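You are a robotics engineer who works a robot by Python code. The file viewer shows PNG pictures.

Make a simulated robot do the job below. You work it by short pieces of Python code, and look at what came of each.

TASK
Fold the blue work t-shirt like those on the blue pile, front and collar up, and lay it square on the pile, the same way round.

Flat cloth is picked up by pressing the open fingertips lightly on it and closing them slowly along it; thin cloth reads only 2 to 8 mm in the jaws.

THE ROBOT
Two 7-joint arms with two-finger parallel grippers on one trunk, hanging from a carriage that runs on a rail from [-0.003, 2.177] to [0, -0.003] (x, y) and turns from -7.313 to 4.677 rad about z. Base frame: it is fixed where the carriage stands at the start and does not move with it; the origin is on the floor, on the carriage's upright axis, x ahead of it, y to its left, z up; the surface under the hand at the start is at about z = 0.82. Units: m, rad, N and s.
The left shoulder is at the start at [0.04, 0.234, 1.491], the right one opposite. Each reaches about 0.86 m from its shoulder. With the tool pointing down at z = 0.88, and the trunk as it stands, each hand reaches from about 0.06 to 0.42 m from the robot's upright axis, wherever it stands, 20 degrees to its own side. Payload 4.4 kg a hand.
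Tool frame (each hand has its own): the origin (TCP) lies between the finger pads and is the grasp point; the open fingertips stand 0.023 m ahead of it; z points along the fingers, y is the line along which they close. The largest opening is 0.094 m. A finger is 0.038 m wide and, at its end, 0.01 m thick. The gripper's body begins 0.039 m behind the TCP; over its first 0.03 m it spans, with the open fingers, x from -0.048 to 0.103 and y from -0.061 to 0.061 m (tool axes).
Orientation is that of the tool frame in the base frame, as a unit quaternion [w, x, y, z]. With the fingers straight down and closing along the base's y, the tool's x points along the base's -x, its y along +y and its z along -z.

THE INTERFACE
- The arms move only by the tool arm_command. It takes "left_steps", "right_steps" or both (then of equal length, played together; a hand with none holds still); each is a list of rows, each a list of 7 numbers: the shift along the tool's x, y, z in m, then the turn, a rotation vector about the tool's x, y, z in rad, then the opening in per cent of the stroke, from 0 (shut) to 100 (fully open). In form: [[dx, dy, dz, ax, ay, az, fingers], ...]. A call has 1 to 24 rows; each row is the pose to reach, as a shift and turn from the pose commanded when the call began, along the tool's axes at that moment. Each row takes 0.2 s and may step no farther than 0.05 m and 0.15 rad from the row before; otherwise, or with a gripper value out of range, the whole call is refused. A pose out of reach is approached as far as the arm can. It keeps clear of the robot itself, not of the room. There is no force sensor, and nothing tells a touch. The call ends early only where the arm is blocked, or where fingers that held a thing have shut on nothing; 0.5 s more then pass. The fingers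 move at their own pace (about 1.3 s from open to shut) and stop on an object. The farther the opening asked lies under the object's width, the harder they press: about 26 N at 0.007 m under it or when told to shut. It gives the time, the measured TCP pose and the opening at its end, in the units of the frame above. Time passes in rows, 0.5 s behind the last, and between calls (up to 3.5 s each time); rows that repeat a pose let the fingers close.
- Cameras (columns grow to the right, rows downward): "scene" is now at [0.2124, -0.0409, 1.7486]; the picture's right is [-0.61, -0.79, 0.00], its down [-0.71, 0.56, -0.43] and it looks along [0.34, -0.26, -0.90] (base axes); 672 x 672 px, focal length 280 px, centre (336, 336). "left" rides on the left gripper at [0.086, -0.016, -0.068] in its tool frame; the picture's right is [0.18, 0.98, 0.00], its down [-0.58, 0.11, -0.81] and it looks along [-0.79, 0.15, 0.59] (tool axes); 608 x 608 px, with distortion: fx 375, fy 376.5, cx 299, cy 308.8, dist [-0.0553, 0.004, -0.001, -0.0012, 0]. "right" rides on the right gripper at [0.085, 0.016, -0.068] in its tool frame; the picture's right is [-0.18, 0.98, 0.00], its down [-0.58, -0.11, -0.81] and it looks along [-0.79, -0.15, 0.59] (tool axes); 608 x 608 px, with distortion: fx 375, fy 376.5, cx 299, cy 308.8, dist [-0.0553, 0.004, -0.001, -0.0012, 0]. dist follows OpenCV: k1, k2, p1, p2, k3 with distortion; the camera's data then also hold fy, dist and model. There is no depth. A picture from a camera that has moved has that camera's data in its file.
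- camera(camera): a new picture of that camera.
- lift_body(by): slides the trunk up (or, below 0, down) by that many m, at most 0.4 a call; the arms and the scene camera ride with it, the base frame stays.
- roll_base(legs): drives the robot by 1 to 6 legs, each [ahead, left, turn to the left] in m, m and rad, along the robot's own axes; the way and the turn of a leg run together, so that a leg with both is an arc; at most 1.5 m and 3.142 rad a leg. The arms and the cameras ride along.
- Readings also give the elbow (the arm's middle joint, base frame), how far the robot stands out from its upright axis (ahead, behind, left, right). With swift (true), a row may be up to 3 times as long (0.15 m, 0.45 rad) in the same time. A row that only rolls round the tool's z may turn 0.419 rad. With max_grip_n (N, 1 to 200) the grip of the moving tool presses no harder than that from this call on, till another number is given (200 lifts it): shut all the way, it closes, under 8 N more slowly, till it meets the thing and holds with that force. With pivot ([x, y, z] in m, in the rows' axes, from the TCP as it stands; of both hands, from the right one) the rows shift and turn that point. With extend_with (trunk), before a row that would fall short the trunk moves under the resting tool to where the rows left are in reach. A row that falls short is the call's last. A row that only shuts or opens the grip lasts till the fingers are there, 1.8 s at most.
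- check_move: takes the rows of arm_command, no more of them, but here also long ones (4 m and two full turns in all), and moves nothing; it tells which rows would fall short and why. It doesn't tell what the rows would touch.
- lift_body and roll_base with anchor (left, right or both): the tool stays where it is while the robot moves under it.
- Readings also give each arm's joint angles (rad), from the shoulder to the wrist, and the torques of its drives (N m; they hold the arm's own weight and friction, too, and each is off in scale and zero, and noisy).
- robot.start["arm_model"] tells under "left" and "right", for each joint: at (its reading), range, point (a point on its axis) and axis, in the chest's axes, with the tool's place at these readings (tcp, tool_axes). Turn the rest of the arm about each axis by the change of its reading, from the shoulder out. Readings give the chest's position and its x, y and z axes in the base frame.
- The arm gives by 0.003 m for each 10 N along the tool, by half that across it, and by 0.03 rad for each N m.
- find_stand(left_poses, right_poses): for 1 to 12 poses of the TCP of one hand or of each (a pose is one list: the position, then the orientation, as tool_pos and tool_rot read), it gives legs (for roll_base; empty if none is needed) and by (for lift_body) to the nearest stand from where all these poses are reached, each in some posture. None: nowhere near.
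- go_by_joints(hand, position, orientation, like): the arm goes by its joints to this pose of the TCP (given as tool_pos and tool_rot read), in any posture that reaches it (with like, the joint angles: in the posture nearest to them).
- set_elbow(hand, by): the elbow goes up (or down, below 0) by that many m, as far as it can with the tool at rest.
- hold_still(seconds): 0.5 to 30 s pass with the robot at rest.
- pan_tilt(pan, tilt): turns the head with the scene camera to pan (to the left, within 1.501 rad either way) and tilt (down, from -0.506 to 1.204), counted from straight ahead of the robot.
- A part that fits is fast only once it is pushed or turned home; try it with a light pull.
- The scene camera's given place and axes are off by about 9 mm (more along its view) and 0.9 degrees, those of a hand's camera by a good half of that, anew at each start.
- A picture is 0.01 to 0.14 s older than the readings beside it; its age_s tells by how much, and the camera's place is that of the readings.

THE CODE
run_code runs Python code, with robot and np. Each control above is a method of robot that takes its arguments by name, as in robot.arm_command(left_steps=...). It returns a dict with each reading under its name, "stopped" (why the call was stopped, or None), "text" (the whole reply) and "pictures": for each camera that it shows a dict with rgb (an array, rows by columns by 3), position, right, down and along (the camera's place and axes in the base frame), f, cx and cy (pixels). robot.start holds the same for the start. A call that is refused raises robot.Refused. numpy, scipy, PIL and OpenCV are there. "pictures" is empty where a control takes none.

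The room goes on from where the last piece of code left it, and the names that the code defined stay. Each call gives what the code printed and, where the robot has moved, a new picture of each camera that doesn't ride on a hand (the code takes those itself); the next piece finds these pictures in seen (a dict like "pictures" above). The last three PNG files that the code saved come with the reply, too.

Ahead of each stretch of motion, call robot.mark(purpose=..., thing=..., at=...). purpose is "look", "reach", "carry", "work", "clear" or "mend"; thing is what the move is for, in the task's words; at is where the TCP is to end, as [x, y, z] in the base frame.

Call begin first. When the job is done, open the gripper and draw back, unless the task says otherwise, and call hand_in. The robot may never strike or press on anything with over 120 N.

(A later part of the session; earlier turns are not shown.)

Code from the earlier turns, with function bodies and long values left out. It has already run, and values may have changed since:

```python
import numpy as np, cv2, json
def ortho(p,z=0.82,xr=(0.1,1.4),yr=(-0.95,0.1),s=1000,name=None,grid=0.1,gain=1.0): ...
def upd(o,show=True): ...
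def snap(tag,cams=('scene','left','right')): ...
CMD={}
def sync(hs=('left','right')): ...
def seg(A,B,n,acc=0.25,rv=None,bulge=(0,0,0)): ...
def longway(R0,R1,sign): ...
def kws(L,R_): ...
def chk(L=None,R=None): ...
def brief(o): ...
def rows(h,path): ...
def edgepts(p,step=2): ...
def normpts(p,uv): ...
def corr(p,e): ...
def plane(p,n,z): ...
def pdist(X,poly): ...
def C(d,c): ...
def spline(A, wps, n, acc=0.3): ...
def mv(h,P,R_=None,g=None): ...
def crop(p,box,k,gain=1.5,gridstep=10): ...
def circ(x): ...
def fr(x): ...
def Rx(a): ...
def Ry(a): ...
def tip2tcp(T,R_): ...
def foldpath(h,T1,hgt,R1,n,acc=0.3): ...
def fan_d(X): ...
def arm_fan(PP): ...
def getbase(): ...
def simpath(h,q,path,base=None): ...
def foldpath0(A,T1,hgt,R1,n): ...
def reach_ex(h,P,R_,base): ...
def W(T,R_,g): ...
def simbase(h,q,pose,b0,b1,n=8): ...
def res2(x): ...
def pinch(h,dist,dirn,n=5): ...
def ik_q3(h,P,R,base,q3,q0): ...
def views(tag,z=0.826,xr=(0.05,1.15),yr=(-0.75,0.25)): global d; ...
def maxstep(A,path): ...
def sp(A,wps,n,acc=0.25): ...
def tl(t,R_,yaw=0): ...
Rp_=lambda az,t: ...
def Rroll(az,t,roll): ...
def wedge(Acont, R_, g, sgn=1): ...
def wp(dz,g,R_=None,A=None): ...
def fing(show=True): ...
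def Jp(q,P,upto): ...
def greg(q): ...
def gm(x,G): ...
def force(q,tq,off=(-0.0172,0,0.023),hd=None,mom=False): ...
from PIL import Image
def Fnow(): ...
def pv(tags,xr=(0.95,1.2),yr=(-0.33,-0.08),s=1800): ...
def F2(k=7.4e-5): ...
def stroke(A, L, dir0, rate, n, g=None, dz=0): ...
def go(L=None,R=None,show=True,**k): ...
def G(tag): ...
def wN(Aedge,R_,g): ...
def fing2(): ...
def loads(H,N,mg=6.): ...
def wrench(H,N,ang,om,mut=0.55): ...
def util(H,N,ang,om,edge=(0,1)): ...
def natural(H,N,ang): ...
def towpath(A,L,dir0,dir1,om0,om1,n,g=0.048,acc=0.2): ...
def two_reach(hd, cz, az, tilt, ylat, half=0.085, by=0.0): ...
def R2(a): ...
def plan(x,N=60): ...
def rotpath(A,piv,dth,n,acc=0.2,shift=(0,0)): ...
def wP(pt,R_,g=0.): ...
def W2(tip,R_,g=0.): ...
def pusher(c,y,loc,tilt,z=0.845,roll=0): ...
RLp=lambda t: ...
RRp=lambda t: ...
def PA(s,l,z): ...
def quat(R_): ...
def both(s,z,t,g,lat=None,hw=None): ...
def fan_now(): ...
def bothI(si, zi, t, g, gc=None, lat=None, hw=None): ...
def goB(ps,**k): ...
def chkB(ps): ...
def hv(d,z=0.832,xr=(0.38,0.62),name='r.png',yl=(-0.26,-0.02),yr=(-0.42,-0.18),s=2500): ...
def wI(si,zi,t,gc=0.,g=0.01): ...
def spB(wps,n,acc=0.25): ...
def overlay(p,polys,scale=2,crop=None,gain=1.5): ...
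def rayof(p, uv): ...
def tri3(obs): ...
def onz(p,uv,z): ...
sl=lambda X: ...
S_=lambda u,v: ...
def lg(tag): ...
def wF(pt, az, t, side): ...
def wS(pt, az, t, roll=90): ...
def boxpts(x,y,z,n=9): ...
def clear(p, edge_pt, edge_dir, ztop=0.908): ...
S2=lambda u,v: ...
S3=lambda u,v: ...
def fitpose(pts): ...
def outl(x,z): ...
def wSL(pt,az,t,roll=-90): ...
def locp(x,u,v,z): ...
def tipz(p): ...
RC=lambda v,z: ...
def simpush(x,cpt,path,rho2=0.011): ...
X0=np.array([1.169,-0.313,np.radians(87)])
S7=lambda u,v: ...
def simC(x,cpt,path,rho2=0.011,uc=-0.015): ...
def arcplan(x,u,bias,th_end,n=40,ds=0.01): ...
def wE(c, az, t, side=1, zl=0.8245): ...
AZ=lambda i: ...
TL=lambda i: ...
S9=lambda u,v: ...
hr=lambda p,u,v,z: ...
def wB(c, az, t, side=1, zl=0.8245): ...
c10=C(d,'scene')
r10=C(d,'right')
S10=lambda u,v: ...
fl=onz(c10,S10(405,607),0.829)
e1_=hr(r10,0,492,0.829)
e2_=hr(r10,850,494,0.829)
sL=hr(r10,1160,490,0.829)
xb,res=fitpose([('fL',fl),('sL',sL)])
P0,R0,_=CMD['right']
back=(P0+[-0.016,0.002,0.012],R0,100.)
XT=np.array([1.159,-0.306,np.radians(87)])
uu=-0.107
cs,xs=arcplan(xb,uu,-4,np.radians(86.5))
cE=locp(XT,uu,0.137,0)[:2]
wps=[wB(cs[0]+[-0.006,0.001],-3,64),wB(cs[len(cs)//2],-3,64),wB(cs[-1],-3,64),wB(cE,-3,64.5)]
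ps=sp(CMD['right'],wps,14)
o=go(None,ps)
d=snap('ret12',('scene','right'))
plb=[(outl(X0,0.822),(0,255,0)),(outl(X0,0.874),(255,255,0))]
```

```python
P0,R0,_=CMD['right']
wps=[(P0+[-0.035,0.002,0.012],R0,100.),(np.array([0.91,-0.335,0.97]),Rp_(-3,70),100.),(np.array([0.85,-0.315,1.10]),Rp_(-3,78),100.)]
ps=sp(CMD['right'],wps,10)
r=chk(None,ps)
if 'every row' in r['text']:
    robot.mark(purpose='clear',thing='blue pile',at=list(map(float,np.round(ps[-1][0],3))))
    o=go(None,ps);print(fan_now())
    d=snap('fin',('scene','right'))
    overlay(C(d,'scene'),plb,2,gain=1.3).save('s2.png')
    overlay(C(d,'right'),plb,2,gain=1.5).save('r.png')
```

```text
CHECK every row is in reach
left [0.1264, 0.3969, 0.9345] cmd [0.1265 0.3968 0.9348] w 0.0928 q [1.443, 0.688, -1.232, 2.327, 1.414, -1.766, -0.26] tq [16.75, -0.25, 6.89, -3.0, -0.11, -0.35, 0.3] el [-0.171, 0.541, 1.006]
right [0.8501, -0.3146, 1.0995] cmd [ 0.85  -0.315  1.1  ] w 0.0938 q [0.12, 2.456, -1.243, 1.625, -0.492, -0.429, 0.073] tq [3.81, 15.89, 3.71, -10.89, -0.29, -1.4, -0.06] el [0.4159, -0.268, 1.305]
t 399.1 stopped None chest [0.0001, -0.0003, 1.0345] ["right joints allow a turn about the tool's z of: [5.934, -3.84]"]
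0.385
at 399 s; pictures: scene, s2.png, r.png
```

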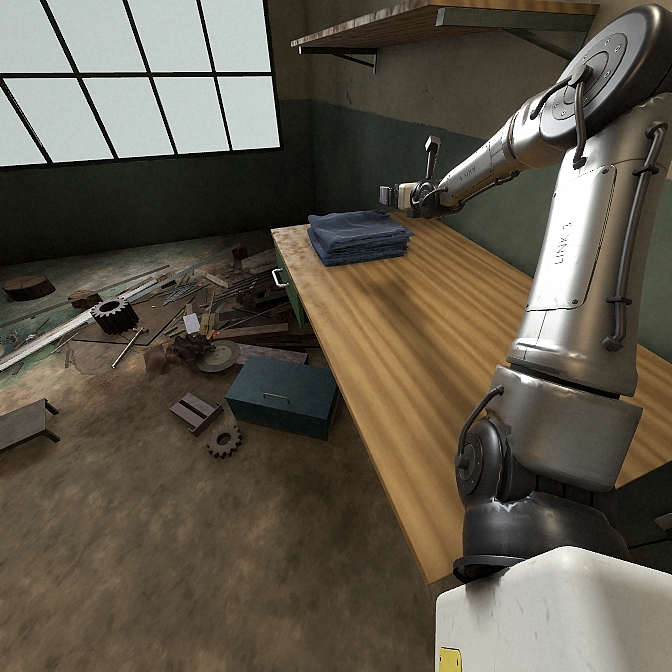

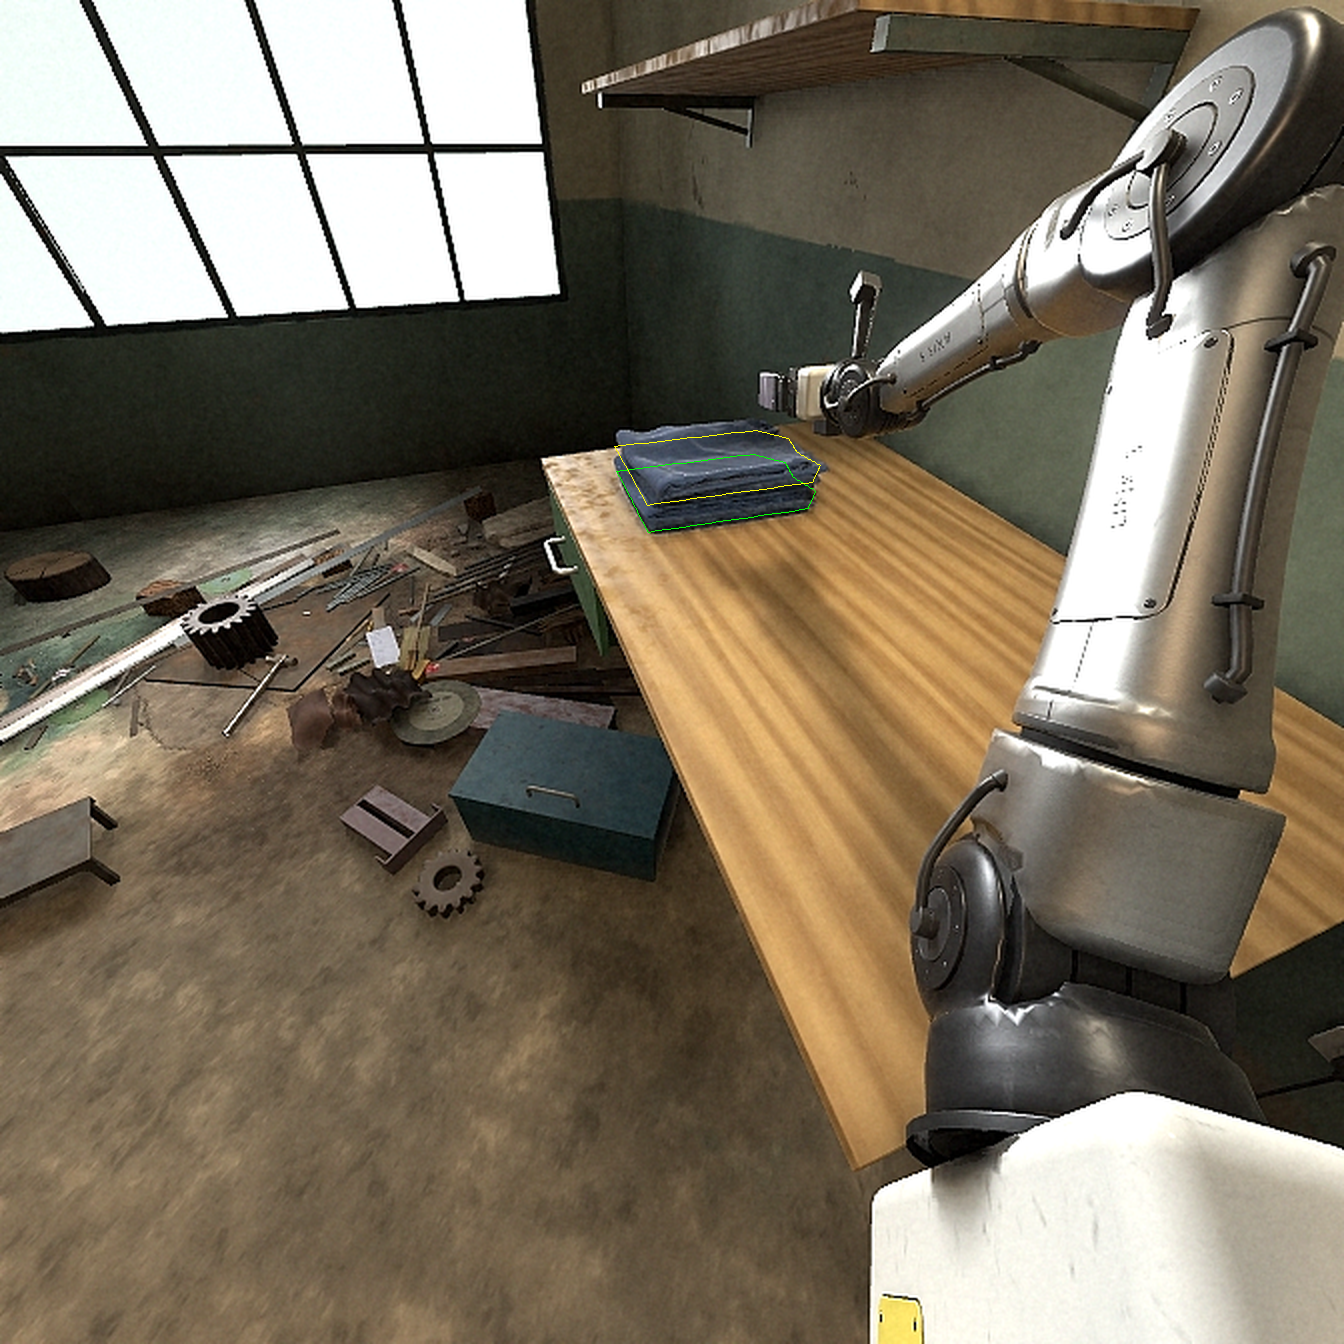

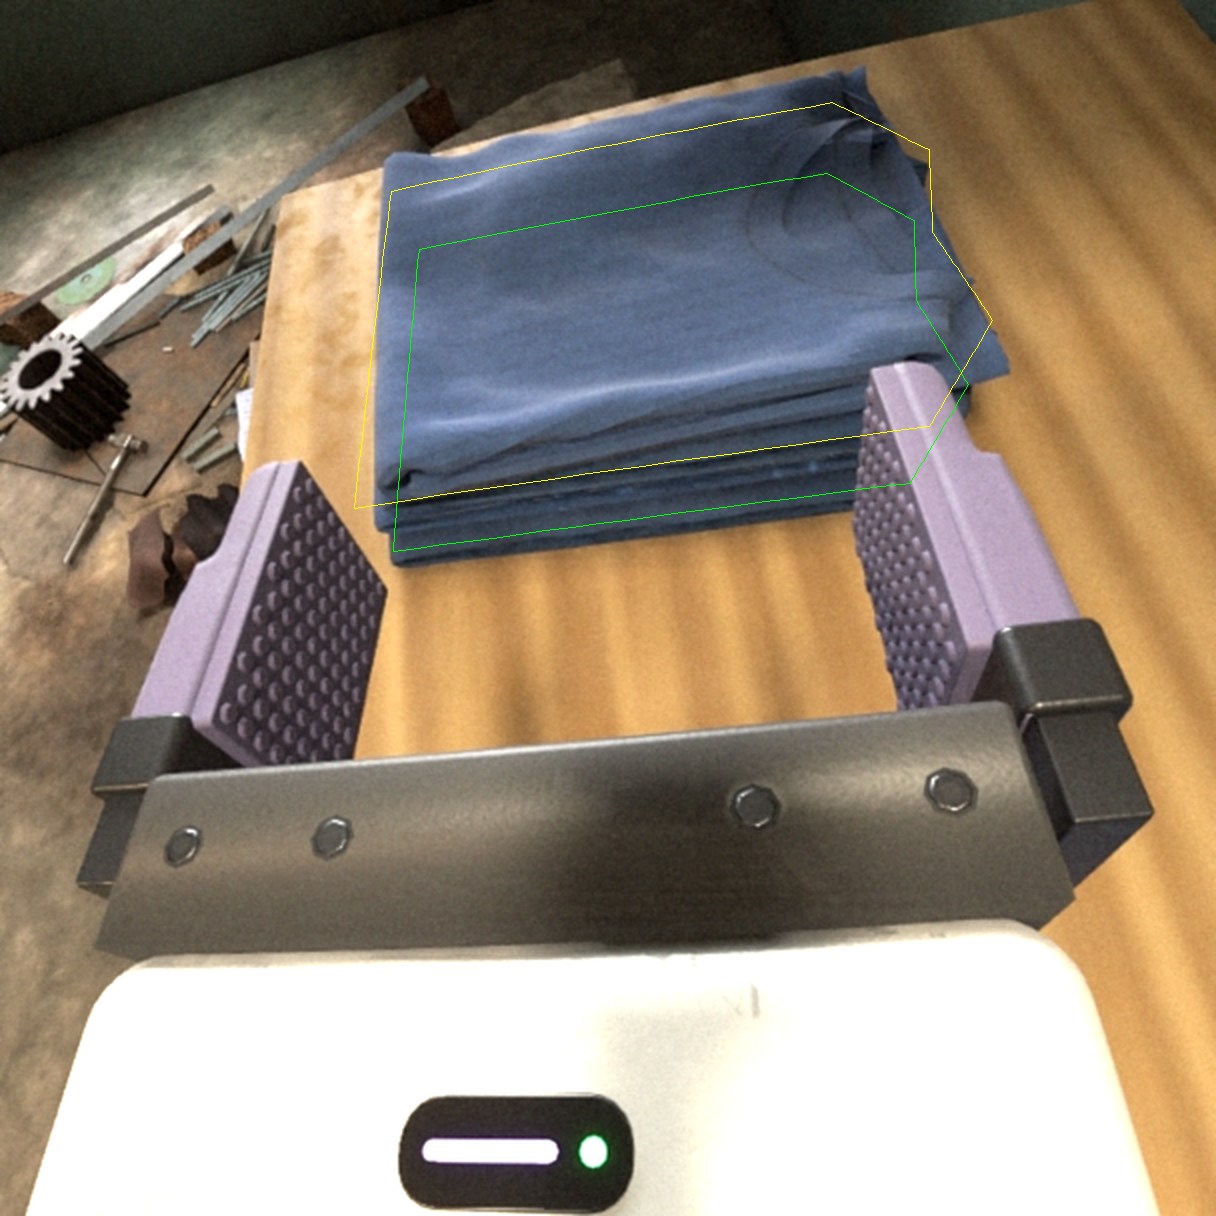

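```python
cf=C(G('ret12'),'scene');rf=C(d,'right');SF=lambda u,v:(u/8+285-0.5,v/8+190-0.5);H=lambda u,v:(u/2-0.5,v/2-0.5)
L0=lambda X:np.round(np.r_[(X[:2]-X0[:2])@R2(X0[2]),X[2]],3)
for nm,a,b,z in[('foldL',(375,432),(385,482),0.903),('foldR',(188,210),(388,157),0.907),('hemL',(1040,358),(1008,374),0.884),('bottom fL',(320,598),(392,558),0.829),('middle fL',(300,540),(376,524),0.85)]:
    X,e=tri3([(cf,SF(*a)),(rf,H(*b))]);print(nm,L0(X),e,L0(onz(rf,H(*b),z)))
print('hemR',L0(onz(rf,H(864,68),0.886)),'collar front',L0(onz(rf,H(748,222),0.895)))
a=ortho(rf,z=0.892,xr=(0.98,1.38),yr=(-0.56,-0.10),s=1800,gain=1.6,grid=0.05)
b=ortho(C(G('out5'),'scene'),z=0.874,xr=(0.98,1.38),yr=(-0.56,-0.10),s=1800,gain=1.7,grid=0.05)
Image.fromarray(np.hstack([np.array(b.convert('RGB')),np.array(a.convert('RGB'))])).save('s2.png')
```

```text
foldL [0.126 0.139 0.901] [0.0019, 0.0019] [0.123 0.142 0.903]
foldR [ 0.148 -0.136  0.9  ] [0.0016, 0.0016] [ 0.143 -0.122  0.907]
hemL [-0.197  0.12   0.887] [0.0008, 0.0008] [-0.198  0.117  0.884]
bottom fL [0.153 0.143 0.831] [0.0015, 0.0015] [0.153 0.144 0.829]
middle fL [0.157 0.129 0.851] [0.0031, 0.0031] [0.154 0.132 0.85 ]
hemR [-0.179 -0.147  0.886] collar front [-0.084 -0.009  0.895]
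at 399 s; pictures: s2.png
```

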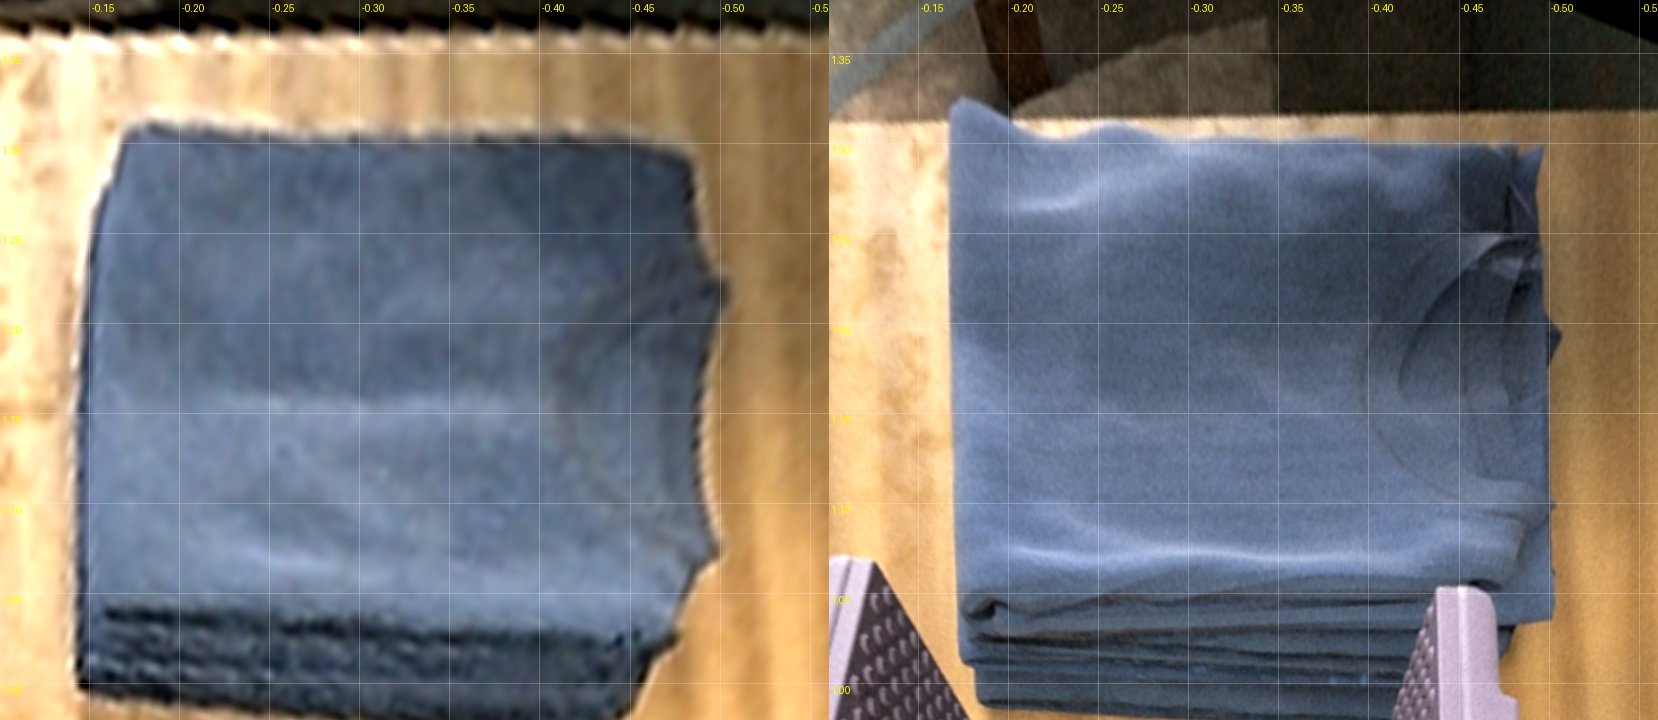

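Request:
hand_in()

```text
Handed in.
```

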